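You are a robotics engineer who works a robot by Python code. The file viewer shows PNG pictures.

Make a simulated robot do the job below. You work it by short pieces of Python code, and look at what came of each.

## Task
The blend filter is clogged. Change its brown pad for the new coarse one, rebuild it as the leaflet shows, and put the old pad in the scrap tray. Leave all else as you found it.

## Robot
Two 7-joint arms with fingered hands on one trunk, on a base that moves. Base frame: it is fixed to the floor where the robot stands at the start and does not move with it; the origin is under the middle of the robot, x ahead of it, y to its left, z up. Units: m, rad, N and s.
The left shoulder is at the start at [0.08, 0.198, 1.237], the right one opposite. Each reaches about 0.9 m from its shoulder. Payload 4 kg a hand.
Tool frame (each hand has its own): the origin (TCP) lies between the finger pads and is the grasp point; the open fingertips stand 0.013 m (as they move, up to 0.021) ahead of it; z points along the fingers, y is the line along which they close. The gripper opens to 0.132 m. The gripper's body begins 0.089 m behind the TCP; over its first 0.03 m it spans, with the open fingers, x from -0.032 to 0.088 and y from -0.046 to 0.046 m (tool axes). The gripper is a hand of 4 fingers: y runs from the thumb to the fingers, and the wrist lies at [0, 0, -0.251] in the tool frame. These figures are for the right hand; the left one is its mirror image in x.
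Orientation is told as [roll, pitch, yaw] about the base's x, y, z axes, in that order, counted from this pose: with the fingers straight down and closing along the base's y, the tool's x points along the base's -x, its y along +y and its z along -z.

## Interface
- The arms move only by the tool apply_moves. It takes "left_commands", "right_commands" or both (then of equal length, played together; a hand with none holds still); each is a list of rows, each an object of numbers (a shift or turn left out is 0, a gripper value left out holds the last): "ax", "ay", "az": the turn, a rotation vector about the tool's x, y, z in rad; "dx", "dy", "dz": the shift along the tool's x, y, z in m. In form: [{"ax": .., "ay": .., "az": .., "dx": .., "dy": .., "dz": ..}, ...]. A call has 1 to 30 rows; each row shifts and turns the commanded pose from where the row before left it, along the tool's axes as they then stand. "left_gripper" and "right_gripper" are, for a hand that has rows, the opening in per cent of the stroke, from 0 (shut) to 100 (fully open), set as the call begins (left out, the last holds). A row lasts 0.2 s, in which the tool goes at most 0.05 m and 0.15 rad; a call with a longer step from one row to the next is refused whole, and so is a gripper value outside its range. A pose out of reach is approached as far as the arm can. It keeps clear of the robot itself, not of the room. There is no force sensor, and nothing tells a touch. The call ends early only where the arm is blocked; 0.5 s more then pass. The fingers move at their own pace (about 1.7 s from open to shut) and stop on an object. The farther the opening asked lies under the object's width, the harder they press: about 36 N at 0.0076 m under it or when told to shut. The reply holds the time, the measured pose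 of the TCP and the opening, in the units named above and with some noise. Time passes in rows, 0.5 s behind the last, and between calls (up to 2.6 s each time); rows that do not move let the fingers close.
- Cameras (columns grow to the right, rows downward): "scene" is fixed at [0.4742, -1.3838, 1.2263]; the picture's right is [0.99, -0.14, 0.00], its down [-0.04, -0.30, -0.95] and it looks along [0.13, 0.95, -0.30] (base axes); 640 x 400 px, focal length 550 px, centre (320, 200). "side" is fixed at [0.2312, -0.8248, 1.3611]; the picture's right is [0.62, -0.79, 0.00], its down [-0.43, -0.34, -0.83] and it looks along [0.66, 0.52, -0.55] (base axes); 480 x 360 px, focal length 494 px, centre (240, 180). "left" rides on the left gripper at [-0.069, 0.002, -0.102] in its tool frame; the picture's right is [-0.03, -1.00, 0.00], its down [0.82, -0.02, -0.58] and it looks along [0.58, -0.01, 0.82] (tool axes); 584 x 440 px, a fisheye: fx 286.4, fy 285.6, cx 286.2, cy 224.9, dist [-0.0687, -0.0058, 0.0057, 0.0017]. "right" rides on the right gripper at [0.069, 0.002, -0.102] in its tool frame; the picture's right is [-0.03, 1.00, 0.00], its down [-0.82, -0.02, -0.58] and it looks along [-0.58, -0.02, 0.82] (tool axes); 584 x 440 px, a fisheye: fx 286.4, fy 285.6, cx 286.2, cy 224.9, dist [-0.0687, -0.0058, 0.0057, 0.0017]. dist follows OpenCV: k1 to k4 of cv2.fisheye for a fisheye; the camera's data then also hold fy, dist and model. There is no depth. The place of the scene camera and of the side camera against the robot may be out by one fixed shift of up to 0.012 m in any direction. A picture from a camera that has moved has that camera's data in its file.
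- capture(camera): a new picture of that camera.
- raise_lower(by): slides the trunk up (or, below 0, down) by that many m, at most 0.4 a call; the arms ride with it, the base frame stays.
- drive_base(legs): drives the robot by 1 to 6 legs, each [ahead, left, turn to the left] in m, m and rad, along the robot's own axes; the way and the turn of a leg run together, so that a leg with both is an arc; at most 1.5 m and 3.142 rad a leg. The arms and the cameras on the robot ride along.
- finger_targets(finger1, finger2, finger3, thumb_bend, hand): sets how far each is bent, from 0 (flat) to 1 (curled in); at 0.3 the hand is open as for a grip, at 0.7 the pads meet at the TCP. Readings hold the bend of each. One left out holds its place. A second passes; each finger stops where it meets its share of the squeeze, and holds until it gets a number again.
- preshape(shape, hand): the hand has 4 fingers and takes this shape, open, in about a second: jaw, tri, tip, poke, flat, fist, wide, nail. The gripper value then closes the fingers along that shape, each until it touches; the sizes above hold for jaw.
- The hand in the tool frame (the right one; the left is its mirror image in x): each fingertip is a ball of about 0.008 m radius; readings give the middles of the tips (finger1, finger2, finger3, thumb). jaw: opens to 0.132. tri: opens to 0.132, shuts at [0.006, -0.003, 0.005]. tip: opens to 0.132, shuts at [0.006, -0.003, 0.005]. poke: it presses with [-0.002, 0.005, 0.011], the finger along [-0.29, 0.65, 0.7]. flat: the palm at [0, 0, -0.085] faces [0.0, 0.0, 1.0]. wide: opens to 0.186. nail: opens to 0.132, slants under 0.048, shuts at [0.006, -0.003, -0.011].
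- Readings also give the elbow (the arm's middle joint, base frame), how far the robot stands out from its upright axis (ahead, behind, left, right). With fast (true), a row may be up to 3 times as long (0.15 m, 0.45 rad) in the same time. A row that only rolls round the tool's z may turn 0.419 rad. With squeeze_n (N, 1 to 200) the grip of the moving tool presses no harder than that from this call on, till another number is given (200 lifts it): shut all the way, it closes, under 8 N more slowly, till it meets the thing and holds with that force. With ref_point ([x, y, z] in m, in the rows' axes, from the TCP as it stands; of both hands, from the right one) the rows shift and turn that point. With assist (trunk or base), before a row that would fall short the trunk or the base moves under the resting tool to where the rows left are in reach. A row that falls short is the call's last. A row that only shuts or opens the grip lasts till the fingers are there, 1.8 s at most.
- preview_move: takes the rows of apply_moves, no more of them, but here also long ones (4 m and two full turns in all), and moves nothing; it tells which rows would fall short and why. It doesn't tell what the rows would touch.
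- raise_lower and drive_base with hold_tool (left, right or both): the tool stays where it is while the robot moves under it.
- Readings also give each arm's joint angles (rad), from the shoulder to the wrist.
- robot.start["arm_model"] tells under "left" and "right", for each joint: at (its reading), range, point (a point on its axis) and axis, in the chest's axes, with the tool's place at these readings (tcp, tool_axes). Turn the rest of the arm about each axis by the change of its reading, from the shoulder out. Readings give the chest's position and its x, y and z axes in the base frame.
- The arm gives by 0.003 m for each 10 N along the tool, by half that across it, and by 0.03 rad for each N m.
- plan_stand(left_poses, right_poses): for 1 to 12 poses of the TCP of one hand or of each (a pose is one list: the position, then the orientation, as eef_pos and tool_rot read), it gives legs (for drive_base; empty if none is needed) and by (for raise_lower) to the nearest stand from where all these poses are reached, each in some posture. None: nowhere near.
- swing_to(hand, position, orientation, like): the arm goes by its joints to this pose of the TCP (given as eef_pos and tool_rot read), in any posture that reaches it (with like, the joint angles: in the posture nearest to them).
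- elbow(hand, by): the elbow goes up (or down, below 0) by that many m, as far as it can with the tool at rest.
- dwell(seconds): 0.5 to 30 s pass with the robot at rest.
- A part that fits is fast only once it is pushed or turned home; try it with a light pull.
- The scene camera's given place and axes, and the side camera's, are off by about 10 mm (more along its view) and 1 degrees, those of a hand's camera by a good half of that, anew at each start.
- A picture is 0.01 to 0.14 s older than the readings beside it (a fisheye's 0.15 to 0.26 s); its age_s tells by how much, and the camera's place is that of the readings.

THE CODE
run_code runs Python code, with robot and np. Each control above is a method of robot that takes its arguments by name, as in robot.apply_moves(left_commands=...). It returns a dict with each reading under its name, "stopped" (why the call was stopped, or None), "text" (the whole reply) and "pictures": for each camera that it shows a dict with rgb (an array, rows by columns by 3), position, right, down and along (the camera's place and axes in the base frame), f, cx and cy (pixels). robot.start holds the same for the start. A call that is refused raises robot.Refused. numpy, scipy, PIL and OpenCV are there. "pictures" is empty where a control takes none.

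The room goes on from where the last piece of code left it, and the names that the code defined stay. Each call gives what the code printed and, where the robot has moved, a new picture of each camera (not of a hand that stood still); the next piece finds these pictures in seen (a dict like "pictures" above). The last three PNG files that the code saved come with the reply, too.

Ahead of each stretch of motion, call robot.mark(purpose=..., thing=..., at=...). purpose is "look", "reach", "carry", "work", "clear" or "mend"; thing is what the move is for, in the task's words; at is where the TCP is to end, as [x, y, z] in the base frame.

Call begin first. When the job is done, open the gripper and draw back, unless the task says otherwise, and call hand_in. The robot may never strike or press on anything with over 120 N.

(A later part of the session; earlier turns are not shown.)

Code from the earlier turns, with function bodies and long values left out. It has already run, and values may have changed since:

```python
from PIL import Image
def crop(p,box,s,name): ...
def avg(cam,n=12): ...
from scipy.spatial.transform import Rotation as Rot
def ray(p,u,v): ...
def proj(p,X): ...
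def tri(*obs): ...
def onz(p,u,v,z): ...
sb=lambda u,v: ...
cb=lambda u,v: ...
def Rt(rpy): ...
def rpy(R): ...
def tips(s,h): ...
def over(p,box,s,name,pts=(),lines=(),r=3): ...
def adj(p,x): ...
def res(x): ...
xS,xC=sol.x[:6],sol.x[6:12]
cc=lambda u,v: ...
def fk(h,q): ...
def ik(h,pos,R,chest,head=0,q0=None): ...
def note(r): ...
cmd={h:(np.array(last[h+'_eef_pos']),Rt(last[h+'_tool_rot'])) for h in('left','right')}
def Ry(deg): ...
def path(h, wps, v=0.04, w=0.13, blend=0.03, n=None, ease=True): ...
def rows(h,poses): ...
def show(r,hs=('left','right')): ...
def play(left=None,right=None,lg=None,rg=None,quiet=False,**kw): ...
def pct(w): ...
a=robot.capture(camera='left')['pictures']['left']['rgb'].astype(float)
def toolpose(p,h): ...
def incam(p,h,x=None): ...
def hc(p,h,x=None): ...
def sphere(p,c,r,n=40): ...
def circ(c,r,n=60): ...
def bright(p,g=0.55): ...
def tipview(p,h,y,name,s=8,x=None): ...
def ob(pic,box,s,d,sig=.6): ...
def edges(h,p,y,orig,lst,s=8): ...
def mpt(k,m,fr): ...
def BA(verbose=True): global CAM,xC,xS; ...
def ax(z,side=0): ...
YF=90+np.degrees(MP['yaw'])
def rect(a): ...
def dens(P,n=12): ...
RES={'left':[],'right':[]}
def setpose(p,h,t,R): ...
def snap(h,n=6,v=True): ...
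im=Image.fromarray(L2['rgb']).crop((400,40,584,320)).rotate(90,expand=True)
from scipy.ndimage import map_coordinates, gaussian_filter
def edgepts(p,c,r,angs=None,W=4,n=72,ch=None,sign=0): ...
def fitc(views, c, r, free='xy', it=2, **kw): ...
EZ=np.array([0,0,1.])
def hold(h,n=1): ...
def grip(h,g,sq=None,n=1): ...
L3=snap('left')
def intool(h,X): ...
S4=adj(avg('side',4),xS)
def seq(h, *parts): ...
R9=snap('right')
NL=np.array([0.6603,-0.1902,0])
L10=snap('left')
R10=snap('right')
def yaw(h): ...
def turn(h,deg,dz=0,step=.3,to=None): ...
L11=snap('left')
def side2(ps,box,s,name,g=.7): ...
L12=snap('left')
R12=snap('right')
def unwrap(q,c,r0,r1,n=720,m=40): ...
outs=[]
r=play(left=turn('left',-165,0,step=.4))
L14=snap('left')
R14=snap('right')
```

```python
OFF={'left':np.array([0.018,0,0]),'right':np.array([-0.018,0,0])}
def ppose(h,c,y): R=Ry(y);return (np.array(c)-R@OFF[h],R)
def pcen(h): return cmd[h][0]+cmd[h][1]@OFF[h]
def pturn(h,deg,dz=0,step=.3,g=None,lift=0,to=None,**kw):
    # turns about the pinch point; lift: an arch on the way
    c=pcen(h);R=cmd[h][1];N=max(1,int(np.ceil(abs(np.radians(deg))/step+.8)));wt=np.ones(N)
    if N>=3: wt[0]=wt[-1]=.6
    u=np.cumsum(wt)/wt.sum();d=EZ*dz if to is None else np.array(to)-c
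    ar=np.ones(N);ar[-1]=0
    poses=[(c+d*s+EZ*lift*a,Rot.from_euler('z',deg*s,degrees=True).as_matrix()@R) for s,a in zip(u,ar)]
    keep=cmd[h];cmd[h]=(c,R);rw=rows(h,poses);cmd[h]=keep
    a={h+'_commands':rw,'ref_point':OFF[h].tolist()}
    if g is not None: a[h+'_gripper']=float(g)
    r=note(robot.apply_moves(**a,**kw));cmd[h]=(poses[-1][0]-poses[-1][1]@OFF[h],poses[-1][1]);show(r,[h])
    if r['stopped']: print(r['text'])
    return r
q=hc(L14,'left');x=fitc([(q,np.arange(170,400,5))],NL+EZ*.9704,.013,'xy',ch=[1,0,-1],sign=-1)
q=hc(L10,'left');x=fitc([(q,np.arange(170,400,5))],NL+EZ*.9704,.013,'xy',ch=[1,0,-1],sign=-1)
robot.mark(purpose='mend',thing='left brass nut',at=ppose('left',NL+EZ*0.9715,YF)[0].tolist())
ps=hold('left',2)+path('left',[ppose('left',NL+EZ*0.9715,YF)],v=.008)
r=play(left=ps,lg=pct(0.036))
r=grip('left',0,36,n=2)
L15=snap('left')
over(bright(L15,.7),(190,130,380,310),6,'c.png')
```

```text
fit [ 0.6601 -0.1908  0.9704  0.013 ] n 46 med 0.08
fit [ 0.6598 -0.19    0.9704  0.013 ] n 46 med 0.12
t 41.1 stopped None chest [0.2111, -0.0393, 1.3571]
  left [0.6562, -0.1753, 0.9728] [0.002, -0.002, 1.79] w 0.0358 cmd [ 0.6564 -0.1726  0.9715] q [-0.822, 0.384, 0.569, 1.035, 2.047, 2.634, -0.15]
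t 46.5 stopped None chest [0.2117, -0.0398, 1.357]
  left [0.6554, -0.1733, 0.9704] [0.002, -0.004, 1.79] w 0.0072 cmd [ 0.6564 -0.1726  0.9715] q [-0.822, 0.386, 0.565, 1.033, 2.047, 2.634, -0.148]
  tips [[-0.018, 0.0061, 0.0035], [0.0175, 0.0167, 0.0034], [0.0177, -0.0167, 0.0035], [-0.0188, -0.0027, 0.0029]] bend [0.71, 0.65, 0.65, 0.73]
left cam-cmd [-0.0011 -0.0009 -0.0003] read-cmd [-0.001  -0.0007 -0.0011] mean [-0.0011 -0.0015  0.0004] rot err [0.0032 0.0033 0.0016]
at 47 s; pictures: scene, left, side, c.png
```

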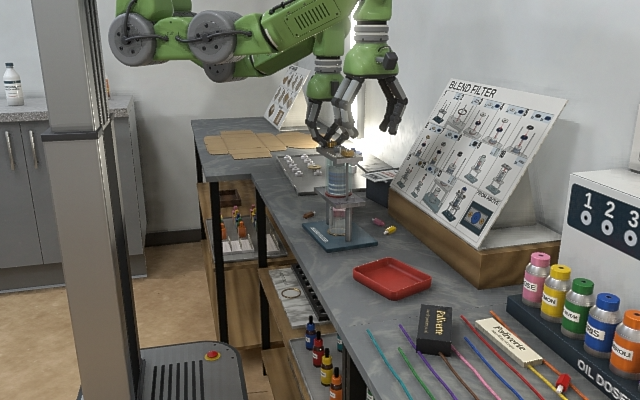

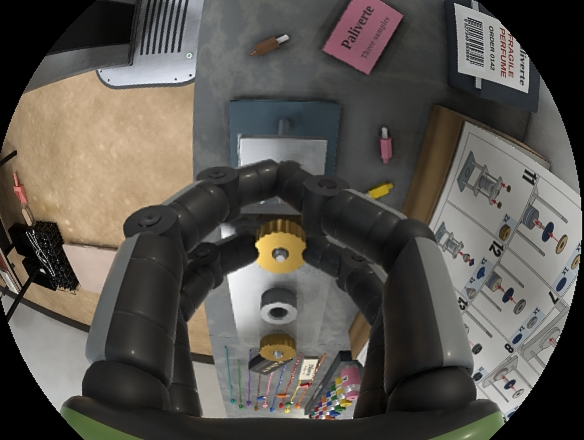

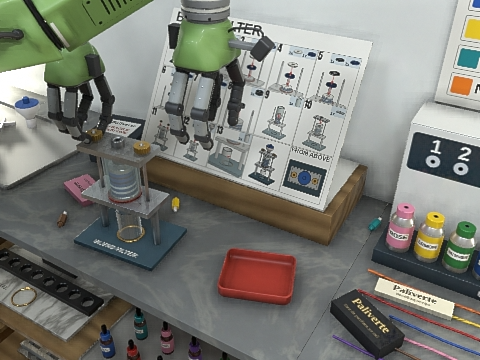

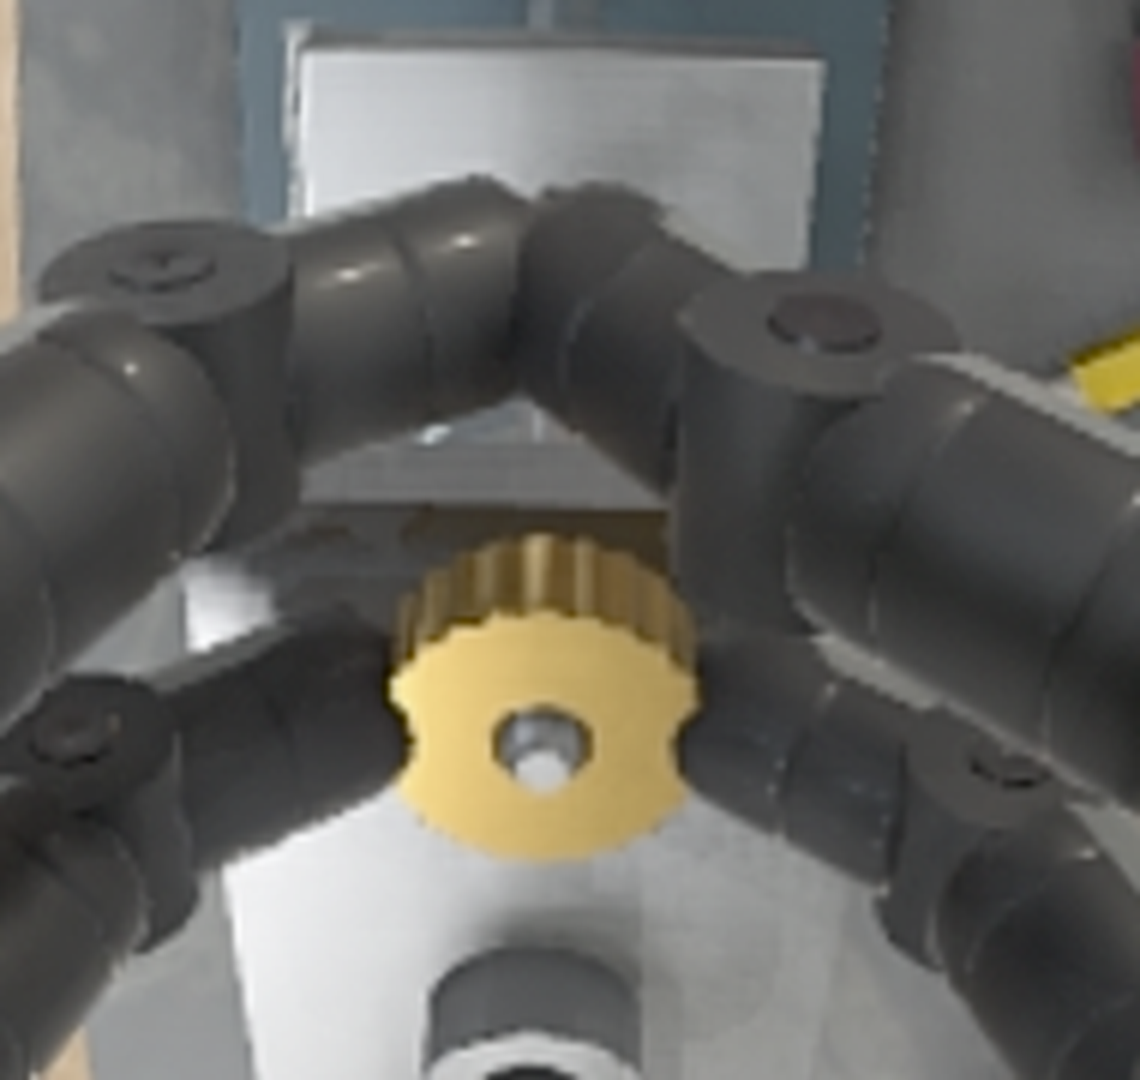

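```python
robot.mark(purpose='work',thing='left brass nut',at=ppose('left',NL+EZ*0.972,YF+97.5)[0].tolist())
r=pturn('left',97.5,0.0005,step=.22);print(r['left_fingertips'])
L16=snap('left');R16=snap('right')
side2([L15,L16],(235,205,325,295),8,'a.png',.8);side2([R14,R16],(235,310,310,385),9,'b.png')
```

```text
Traceback (most recent call last):
  File "code33", line 3, in <module>
    r=pturn('left',97.5,0.0005,step=.22);print(r['left_fingertips'])
  File "code32", line 15, in pturn
    r=note(robot.apply_moves(**a,**kw));cmd[h]=(poses[-1][0]-poses[-1][1]@OFF[h],poses[-1][1]);show(r,[h])
           ~~~~~~~~~~~~~~~~~^^^^^^^^^^
Refused: row 2 steps farther than a row can; nothing moved
at 47 s; pictures: scene, side
```

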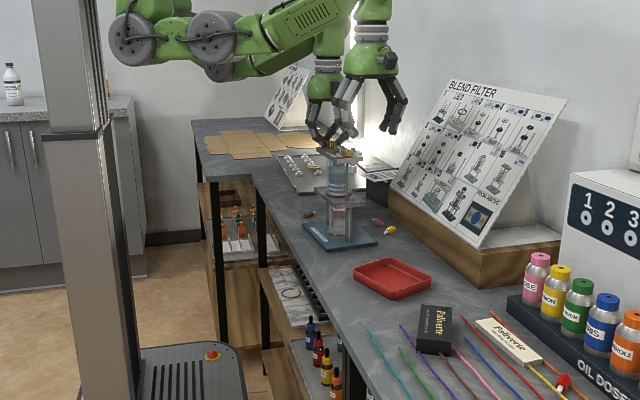

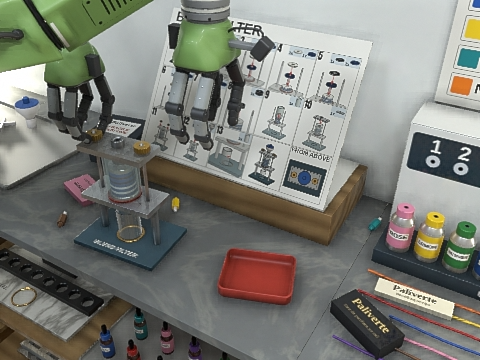

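```python
r=pturn('left',97.5,0.0005,step=.148);print(r['left_fingertips'])
L16=snap('left');R16=snap('right')
side2([L15,L16],(235,205,325,295),8,'a.png',.8);side2([R14,R16],(235,310,310,385),9,'b.png')
```

```text
t 51.9 stopped None chest [0.2115, -0.0403, 1.357]
  left [0.6434, -0.1988, 0.9706] [-0.004, 0.0, -2.79] w 0.0073 cmd [ 0.6434 -0.1964  0.972 ] q [-0.873, 0.567, 0.194, 1.276, 1.929, 2.772, 1.485]
[[-0.018, 0.0061, 0.0035], [0.0175, 0.0167, 0.0034], [0.0177, -0.0167, 0.0035], [-0.0188, -0.0027, 0.0029]]
left cam-cmd [-0.0033 -0.0008 -0.0001] read-cmd [ 0.     -0.0024 -0.0014] mean [-0.0012 -0.0015  0.0002] rot err [0.0032 0.0012 0.0012]
right cam-cmd [-0.0014 -0.0016  0.0009] read-cmd [-0.0005 -0.0002  0.0015] mean [-0.001  -0.0007  0.0011] rot err [ 0.0034 -0.      0.0004]
at 52 s; pictures: scene, left, side, a.png, b.png
```

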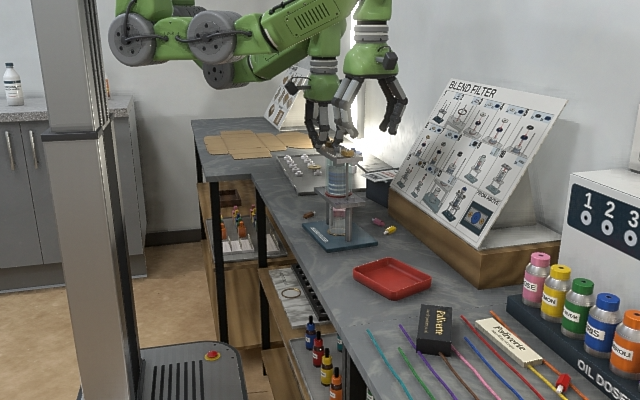

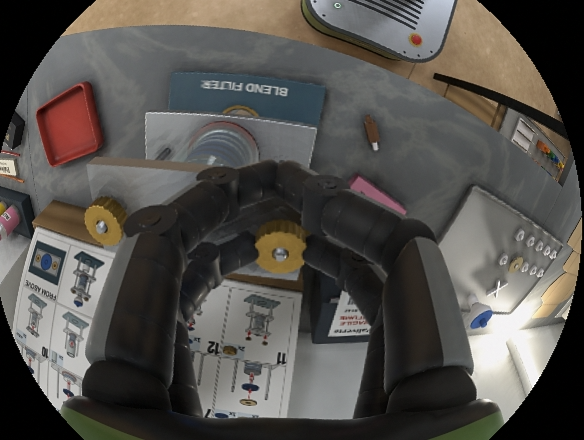

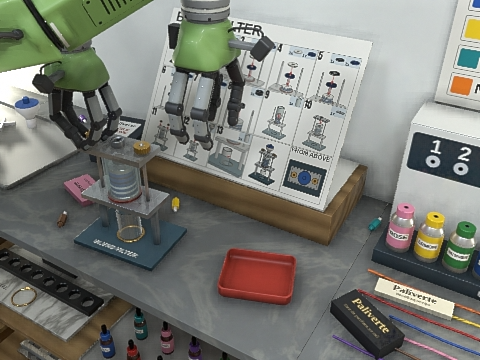

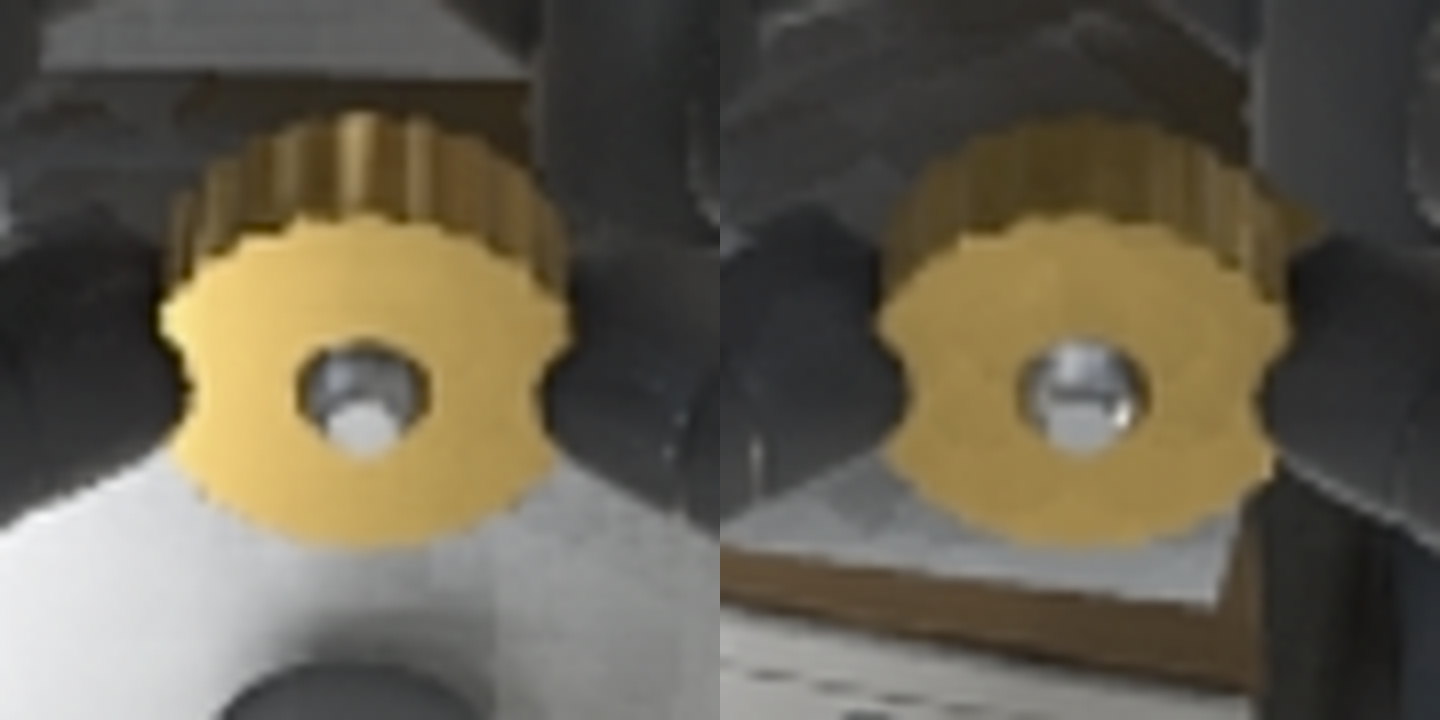

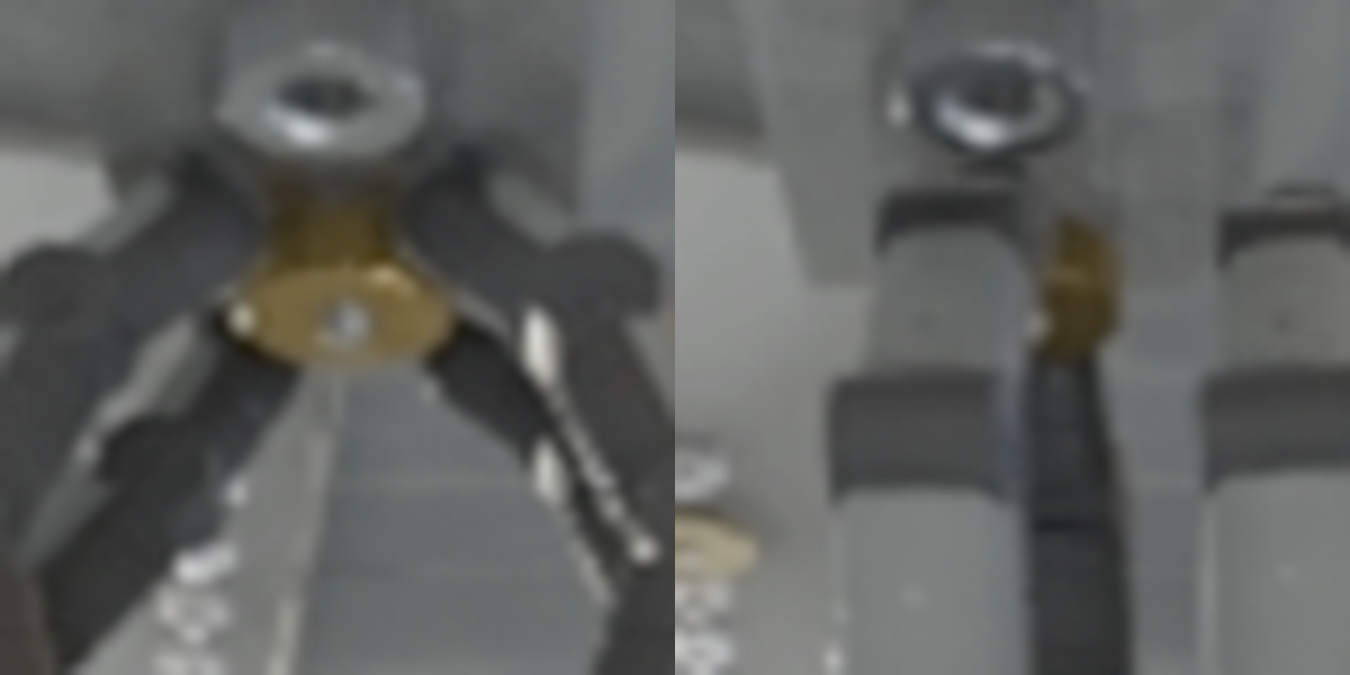

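```python
r=play(left=path('left',[(cmd['left'][0]+EZ*.004,None)],v=.002,ease=False));print(r['left_fingertips'])
L17=snap('left');R17=snap('right')
side2([L16,L17],(235,205,325,295),8,'a.png',.8);side2([R16,R17],(220,140,330,390),4,'b.png')
```

```text
t 55.1 stopped None chest [0.2122, -0.0403, 1.3577]
  left [0.6424, -0.1981, 0.9722] [-0.006, -0.006, -2.793] w 0.0073 cmd [ 0.6434 -0.1964  0.976 ] q [-0.871, 0.562, 0.206, 1.269, 1.915, 2.789, 1.466]
[[-0.018, 0.0061, 0.0035], [0.0175, 0.0167, 0.0034], [0.0177, -0.0167, 0.0035], [-0.0188, -0.0027, 0.0029]]
left cam-cmd [-0.0005  0.0003 -0.0032] read-cmd [-0.001  -0.0017 -0.0038] mean [-0.0012 -0.0013 -0.0003] rot err [ 0.0033  0.0069 -0.0005]
right cam-cmd [-0.001  -0.0018  0.0008] read-cmd [ 0.0005 -0.0007  0.0007] mean [-0.0009 -0.0008  0.0011] rot err [ 0.0035  0.0002 -0.0006]
at 56 s; pictures: scene, side, a.png, b.png
```

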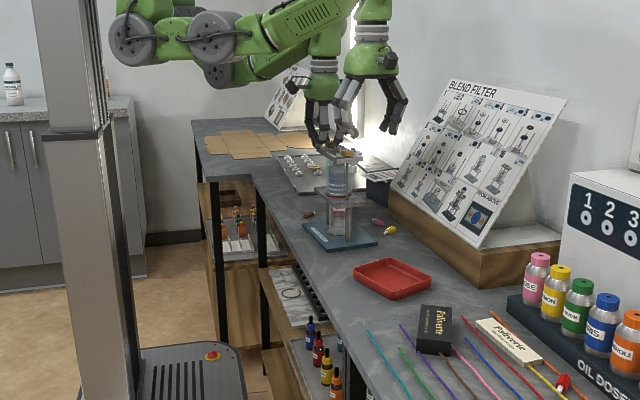

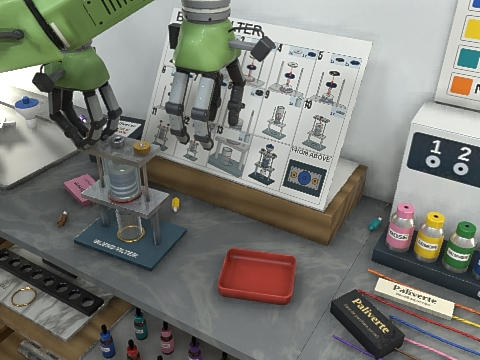

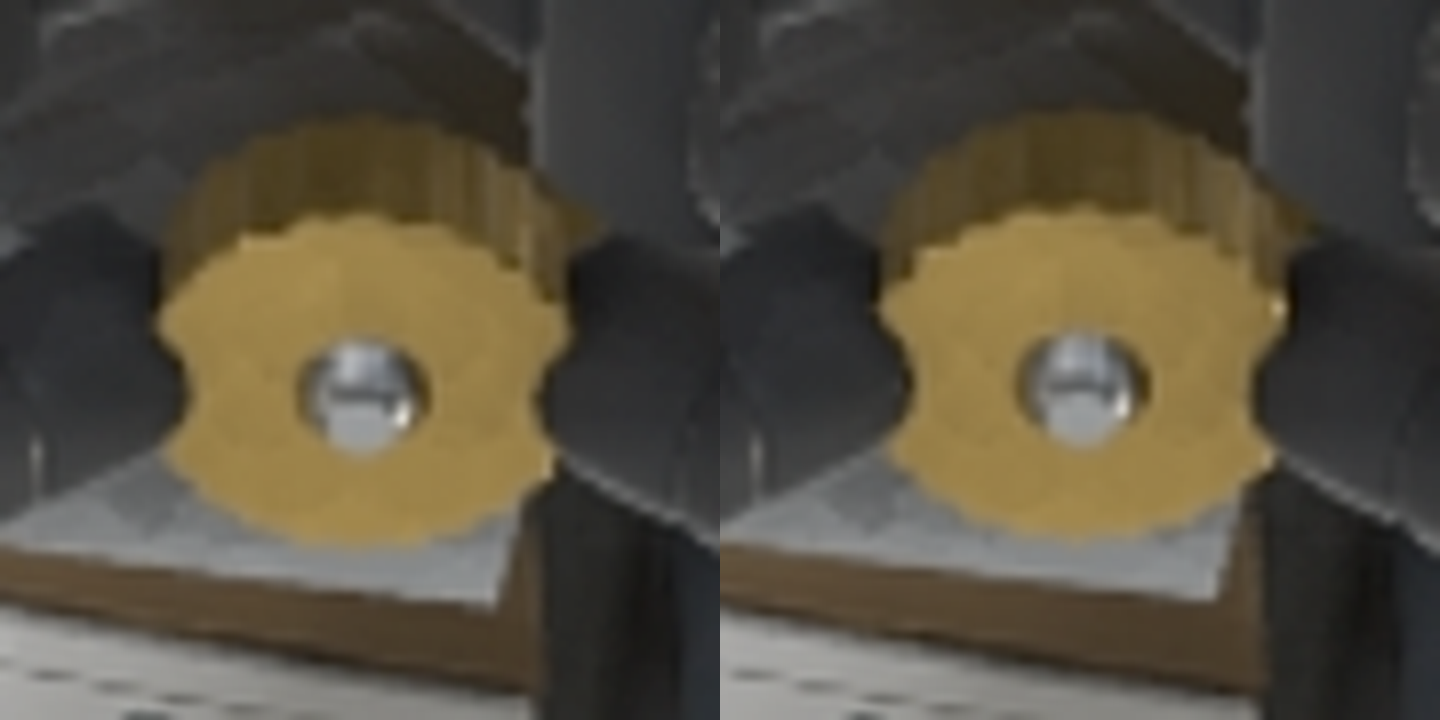

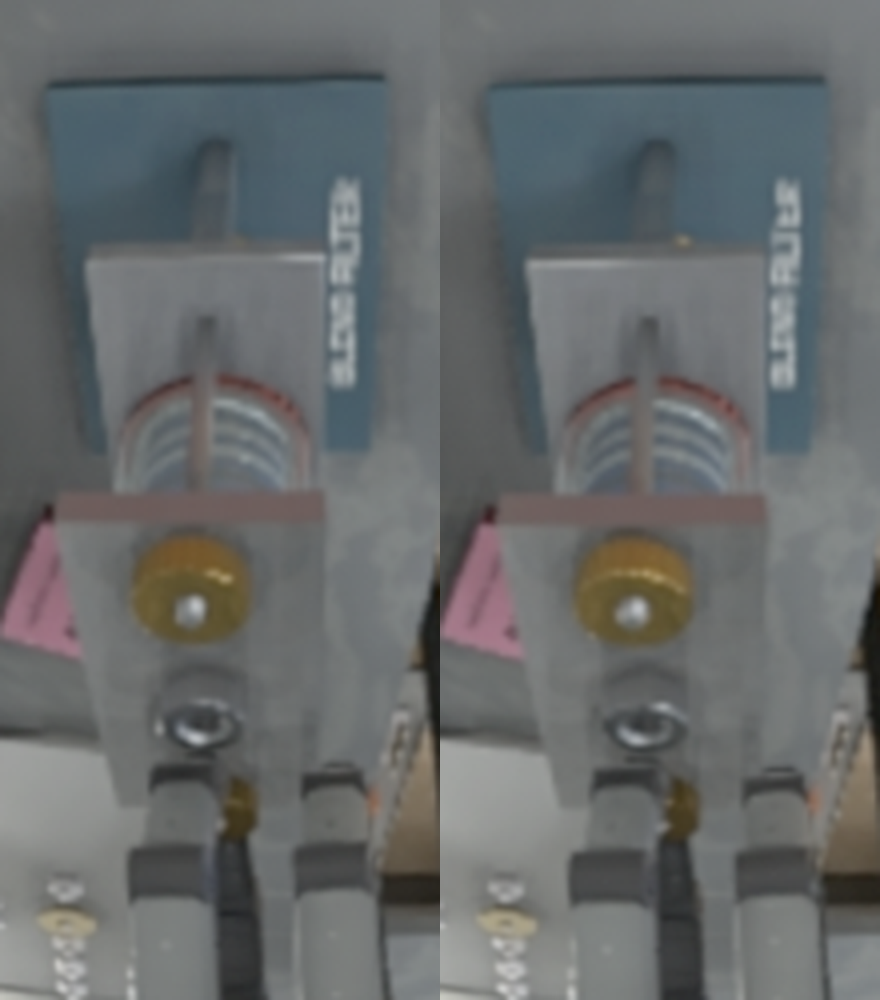

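```python
def prof(p,u0,u1,v0,v1):
    im=p['rgb'].astype(float);y=(im[...,0]-im[...,2])/(im.sum(-1)+30);return y[v0:v1,u0:u1].mean(1),im[v0:v1,u0:u1].mean((1,2))
import matplotlib;matplotlib.use('Agg');import matplotlib.pyplot as plt
fig,a=plt.subplots(4,1,figsize=(14,13))
for p,n in((L15,'15'),(L16,'16'),(L17,'17')):
    y,g=prof(p,279,282,215,280);a[0].plot(np.arange(215,280),y,'.-',label=n);a[1].plot(np.arange(215,280),g,'.-')
for p,n in((L10,'10'),(L14,'14')):
    y,g=prof(p,279,283,180,250);a[2].plot(np.arange(180,250),y,'.-',label=n);a[3].plot(np.arange(180,250),g,'.-')
for b in a: b.grid()
a[0].legend();a[2].legend();plt.tight_layout();plt.savefig('a.png',dpi=90)
im=Image.fromarray(bright(L16,.8)['rgb']).crop((185,280,305,420)).rotate(180);im.resize((im.width*8,im.height*8),Image.LANCZOS).save('b.png')
```

```text
Traceback (most recent call last):
  File "code36", line 4, in <module>
    import matplotlib;matplotlib.use('Agg');import matplotlib.pyplot as plt
    ^^^^^^^^^^^^^^^^^
ModuleNotFoundError: No module named 'matplotlib'
at 56 s; pictures: none, as the robot has not moved
```

```python
def cross(y,v0):
    g=np.gradient(y);out=[]
    for i in range(2,len(g)-2):
        a=np.abs(g)
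        if a[i]>=a[i-1] and a[i]>a[i+1] and a[i]>.25*a.max():
            w=a[i-1:i+2];out.append((round(float(v0+i+(w[2]-w[0])/w.sum()),2),'+' if g[i]>0 else '-'))
    return out
for p,n,v0,v1 in((L15,'15',212,282),(L16,'16',212,282),(L17,'17',212,282),(L10,'10',178,250),(L14,'14',178,250)):
    y,g=prof(p,279,282,v0,v1);print(n,'col',cross(y,v0));print('   lum',cross(g,v0))
im=Image.fromarray(bright(L16,.8)['rgb']).crop((185,280,305,420)).rotate(180);im.resize((im.width*8,im.height*8),Image.LANCZOS).save('b.png')
side2([L15,L16],(266,240,296,268),24,'a.png',1)
```

```text
15 col [(214.94, '+'), (216.69, '+'), (219.41, '-'), (229.03, '+'), (231.07, '-'), (248.83, '-'), (261.91, '+'), (272.97, '-')]
   lum [(213.88, '-'), (218.74, '+'), (231.36, '+'), (246.98, '-'), (250.05, '+'), (254.98, '+'), (261.91, '-')]
16 col [(218.93, '+'), (231.22, '-'), (246.98, '-'), (261.1, '+'), (272.93, '-'), (278.94, '+')]
   lum [(231.16, '+'), (247.9, '+'), (252.12, '-'), (255.1, '+'), (261.07, '-'), (278.26, '-')]
17 col [(217.97, '+'), (227.8, '+'), (230.28, '-'), (246.02, '-'), (260.11, '+'), (271.92, '-'), (278.2, '+')]
   lum [(230.22, '+'), (247.04, '+'), (251.11, '-'), (253.84, '+'), (260.13, '-'), (277.98, '-')]
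10 col [(182.27, '-'), (191.96, '+'), (213.31, '-'), (228.08, '+'), (242.9, '-')]
   lum [(182.7, '+'), (193.89, '+'), (211.89, '-'), (220.09, '+')]
14 col [(183.63, '-'), (193.07, '+'), (213.93, '-'), (228.07, '+'), (243.0, '-')]
   lum [(183.76, '+'), (194.97, '+'), (212.24, '-'), (220.82, '+')]
at 56 s; pictures: b.png, a.png
```

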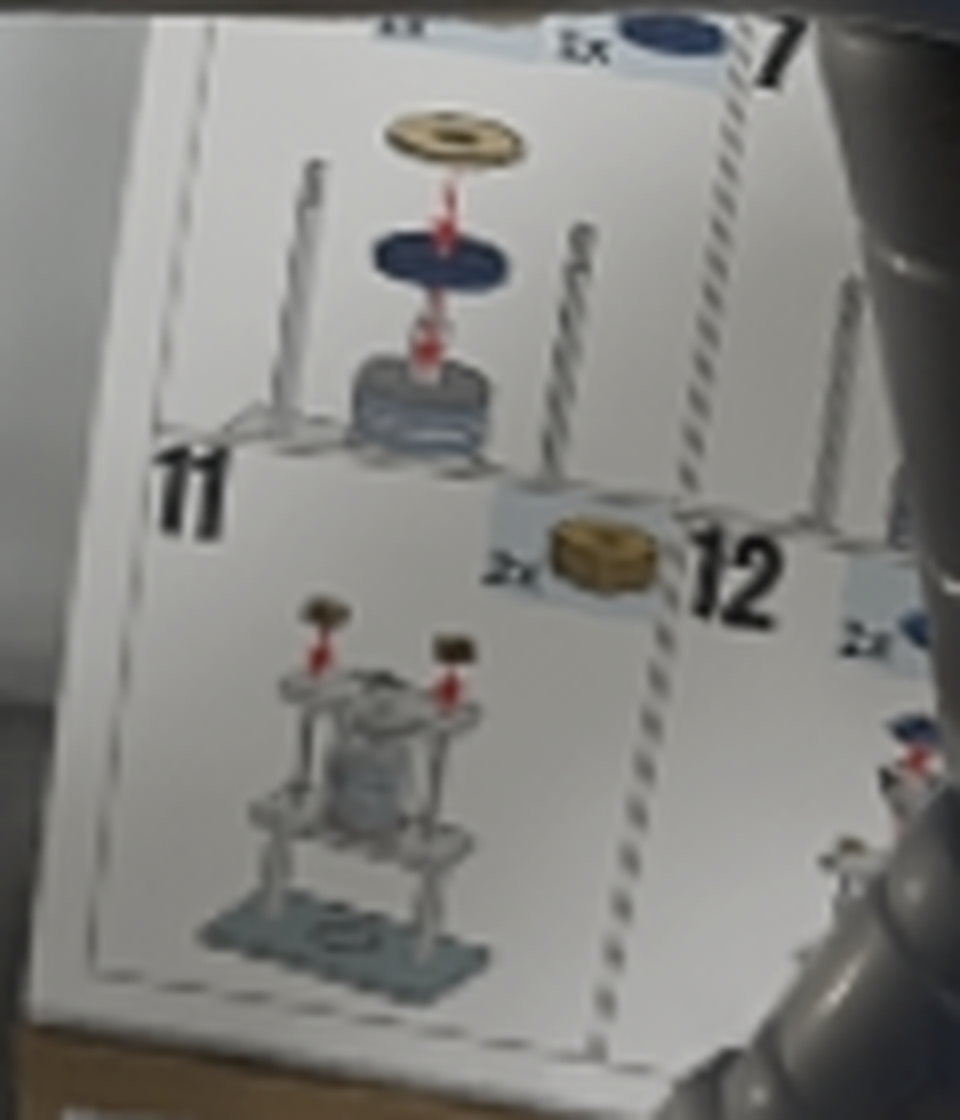

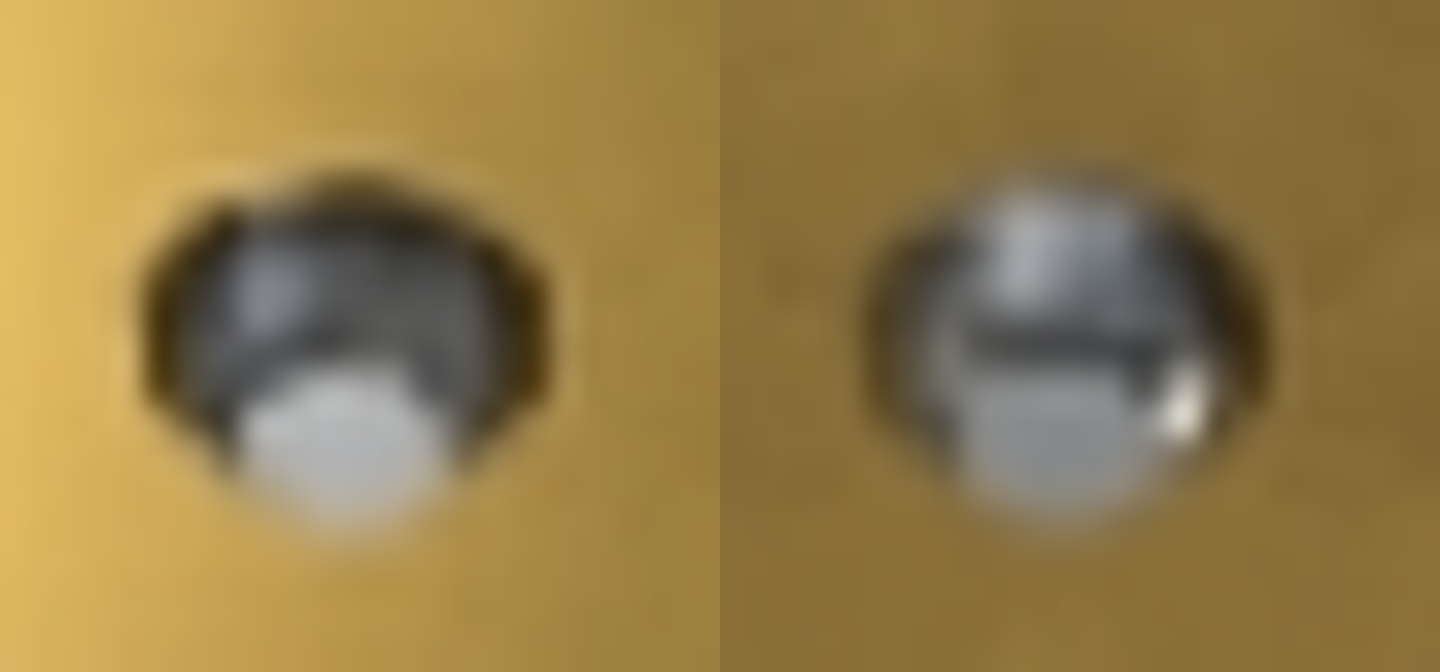

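```python
r=play(left=path('left',[(cmd['left'][0]+EZ*.004,None)],v=.002,ease=False));print(r['left_fingertips'])
RESk=[list(RES['left'])]
L18=snap('left');R18=snap('right');RES['left']=RES['left'][:-4]
side2([L17,L18],(235,205,325,295),8,'a.png',.8);side2([R17,R18],(220,140,330,390),4,'b.png')
```

```text
t 58.4 stopped None chest [0.2118, -0.0409, 1.3578]
  left [0.6415, -0.1985, 0.9737] [-0.004, -0.012, -2.792] w 0.0066 cmd [ 0.6434 -0.1964  0.98  ] q [-0.869, 0.557, 0.22, 1.265, 1.906, 2.806, 1.45]
[[-0.018, 0.0061, 0.0035], [0.0175, 0.0167, 0.0034], [0.0177, -0.0167, 0.0035], [-0.0188, -0.0027, 0.0029]]
left cam-cmd [-0.0007 -0.0003 -0.0058] read-cmd [-0.0019 -0.0021 -0.0063] mean [-0.0013 -0.0013 -0.0012] rot err [-0.0005  0.0129  0.0002]
right cam-cmd [ 0.0002 -0.0009  0.0002] read-cmd [ 0.0007 -0.0006  0.0006] mean [-0.0007 -0.0009  0.0011] rot err [ 0.0039 -0.0003  0.0004]
at 59 s; pictures: scene, side, a.png, b.png
```

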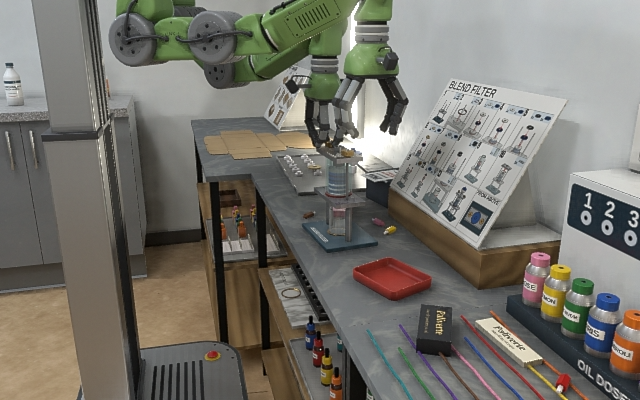

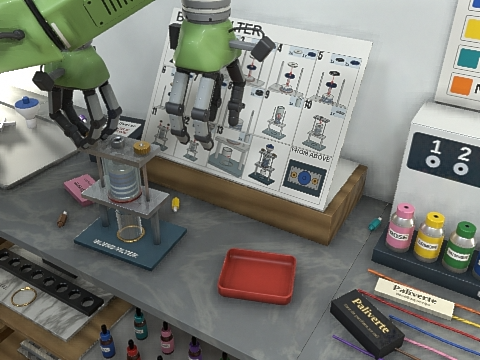

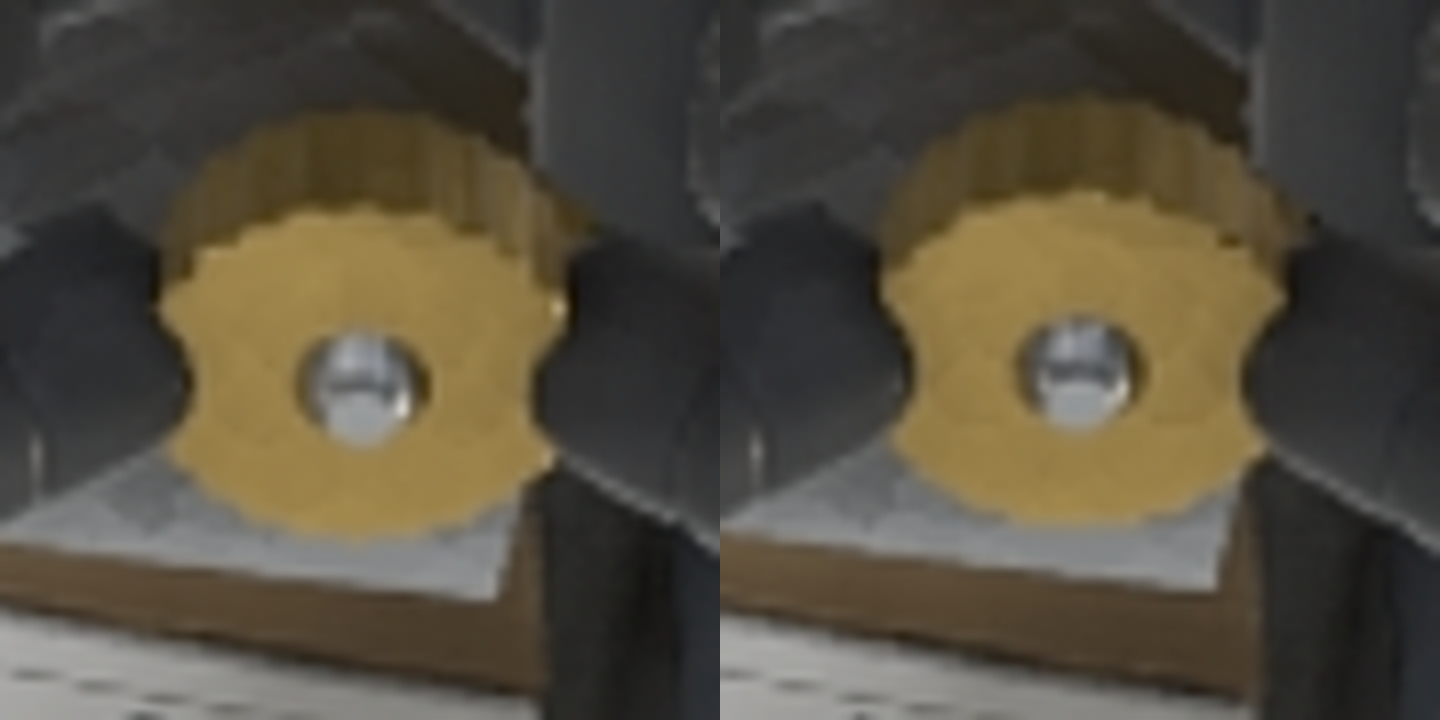

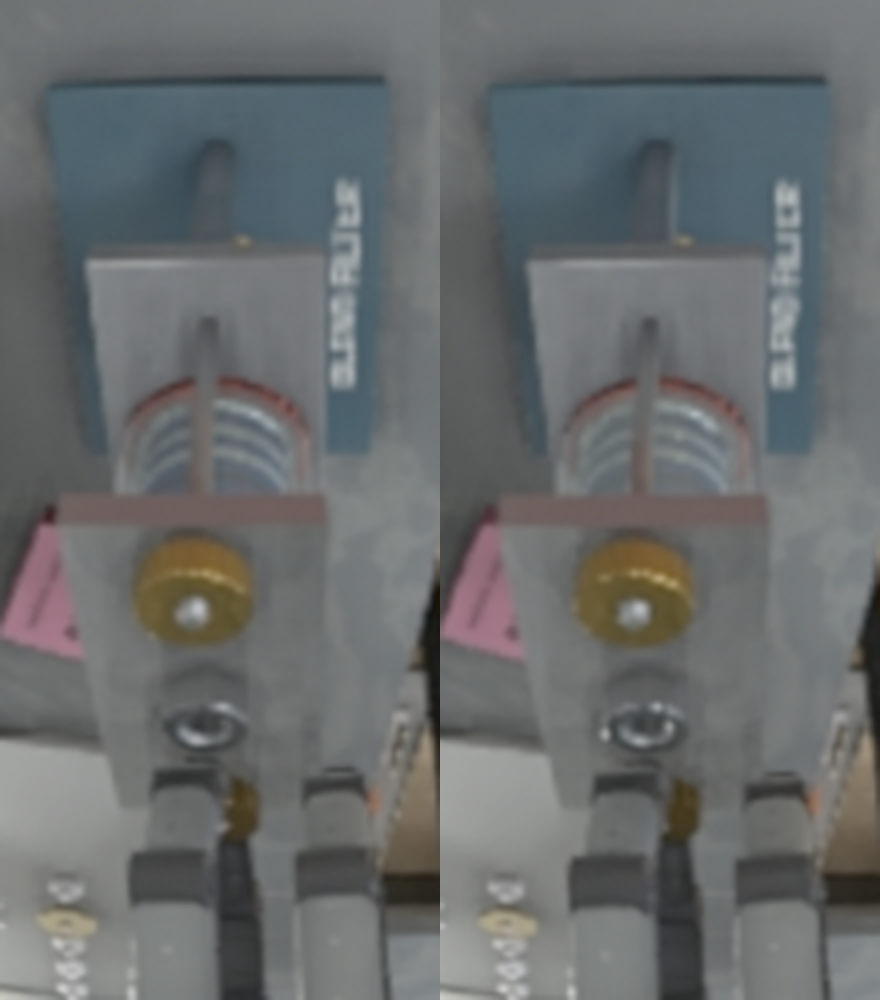

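```python
robot.mark(purpose='work',thing='left brass nut',at=(NL+EZ*0.9725).tolist())
r=play(left=path('left',[(cmd['left'][0]-EZ*.007,None)],v=.004,ease=False),quiet=True)
r=play(left=hold('left',1),lg=pct(0.032),quiet=True)
y0=yaw('left')%360
ps=path('left',[(NL+EZ*.974,Ry(y0-25))],v=.008,w=.145,ease=False)
r=play(left=ps,quiet=True)
r=play(left=turn('left',-40-(y0-25),-.002,step=.4),lg=pct(0.016))
L19=snap('left')
over(bright(L19,.8),(190,130,380,310),5,'c.png')
```

```text
t 65.0 stopped None chest [0.211, -0.0385, 1.3569]
  left [0.6593, -0.1923, 0.9723] [0.002, 0.004, -0.703] w 0.0151 cmd [ 0.6603 -0.1902  0.972 ] q [-0.843, 0.339, 0.883, 0.625, 2.267, 2.346, -2.403]
left cam-cmd [-0.001  -0.0006  0.0012] read-cmd [-0.001  -0.0021  0.0003] mean [-0.0012 -0.0014  0.0002] rot err [ 0.0045  0.0019 -0.0049]
at 65 s; pictures: scene, left, side, c.png
```

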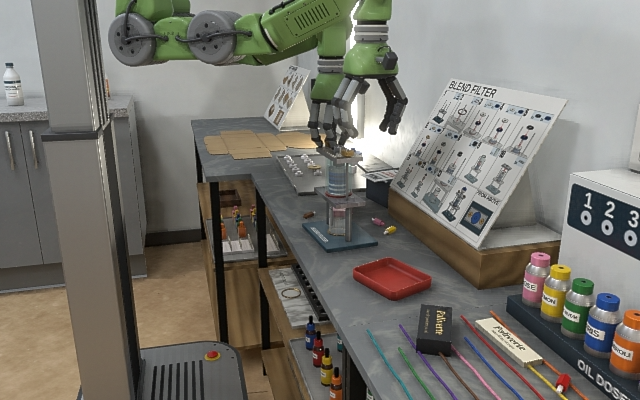

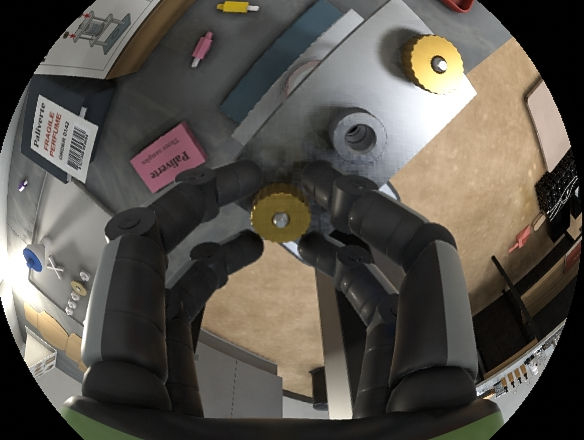

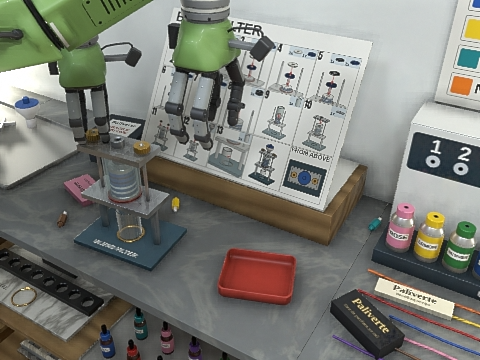

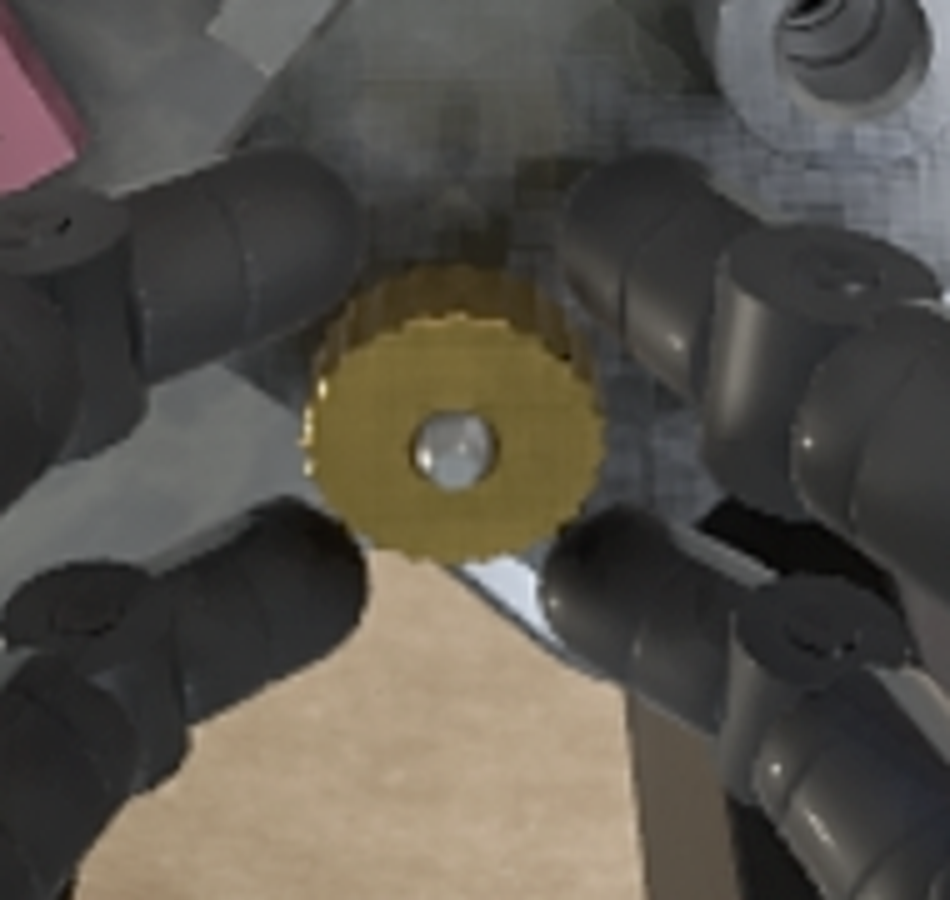

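```python
r=grip('left',0,36)
r=play(left=turn('left',307.5,.001,step=.33));print(r['left_fingertips'])
L20=snap('left')
r=grip('left',pct(0.016))
L21=snap('left');R21=snap('right')
side2([L19,L20,L21],(240,175,320,255),6,'a.png',.8);side2([R14,R21],(250,320,300,365),14,'b.png')
```

```text
t 65.7 stopped None chest [0.2109, -0.0386, 1.3569]
  left [0.6591, -0.1925, 0.9723] [0.002, 0.003, -0.703] w 0.0003 cmd [ 0.6603 -0.1902  0.972 ] q [-0.843, 0.337, 0.887, 0.623, 2.269, 2.344, -2.4]
  tips [[-0.0186, 0.0087, 0.0052], [0.0182, 0.0087, 0.0047], [0.0178, -0.0083, 0.0055], [-0.019, -0.0083, 0.005]] bend [0.69, 0.69, 0.69, 0.7]
t 69.8 stopped None chest [0.2115, -0.0392, 1.3576]
  left [0.6594, -0.1921, 0.9725] [-0.005, 0.005, -1.615] w 0.0003 cmd [ 0.6603 -0.1902  0.973 ] q [-0.841, 0.663, 0.042, 1.33, 1.927, 2.773, 2.627]
[[-0.0184, 0.005, 0.0045], [0.0182, 0.0052, 0.0046], [0.019, -0.0041, 0.0039], [-0.0185, -0.0036, 0.0029]]
left cam-cmd [-0.0011 -0.001   0.0007] read-cmd [-0.0009 -0.0019 -0.0005] mean [-0.0013 -0.0014  0.0001] rot err [0.0043 0.0043 0.0007]
t 70.8 stopped None chest [0.2116, -0.0393, 1.3585]
  left [0.6597, -0.1921, 0.9725] [-0.003, 0.003, -1.618] w 0.0165 cmd [ 0.6603 -0.1902  0.973 ] q [-0.841, 0.667, 0.04, 1.328, 1.932, 2.766, 2.628]
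  tips [[-0.0183, 0.0158, 0.0053], [0.0179, 0.0154, 0.0043], [0.0187, -0.0156, 0.0042], [-0.0182, -0.0158, 0.0054]] bend [0.65, 0.65, 0.65, 0.65]
left cam-cmd [-0.0015  0.001   0.0012] read-cmd [-0.0006 -0.0019 -0.0005] mean [-0.0013 -0.0012  0.0001] rot err [ 0.0027  0.0022 -0.004 ]
right cam-cmd [-0.0006 -0.0008 -0.0017] read-cmd [-0.0014 -0.0008 -0.0004] mean [-0.0007 -0.0008  0.0008] rot err [ 0.0028 -0.0001  0.0006]
at 71 s; pictures: scene, left, side, a.png, b.png
```

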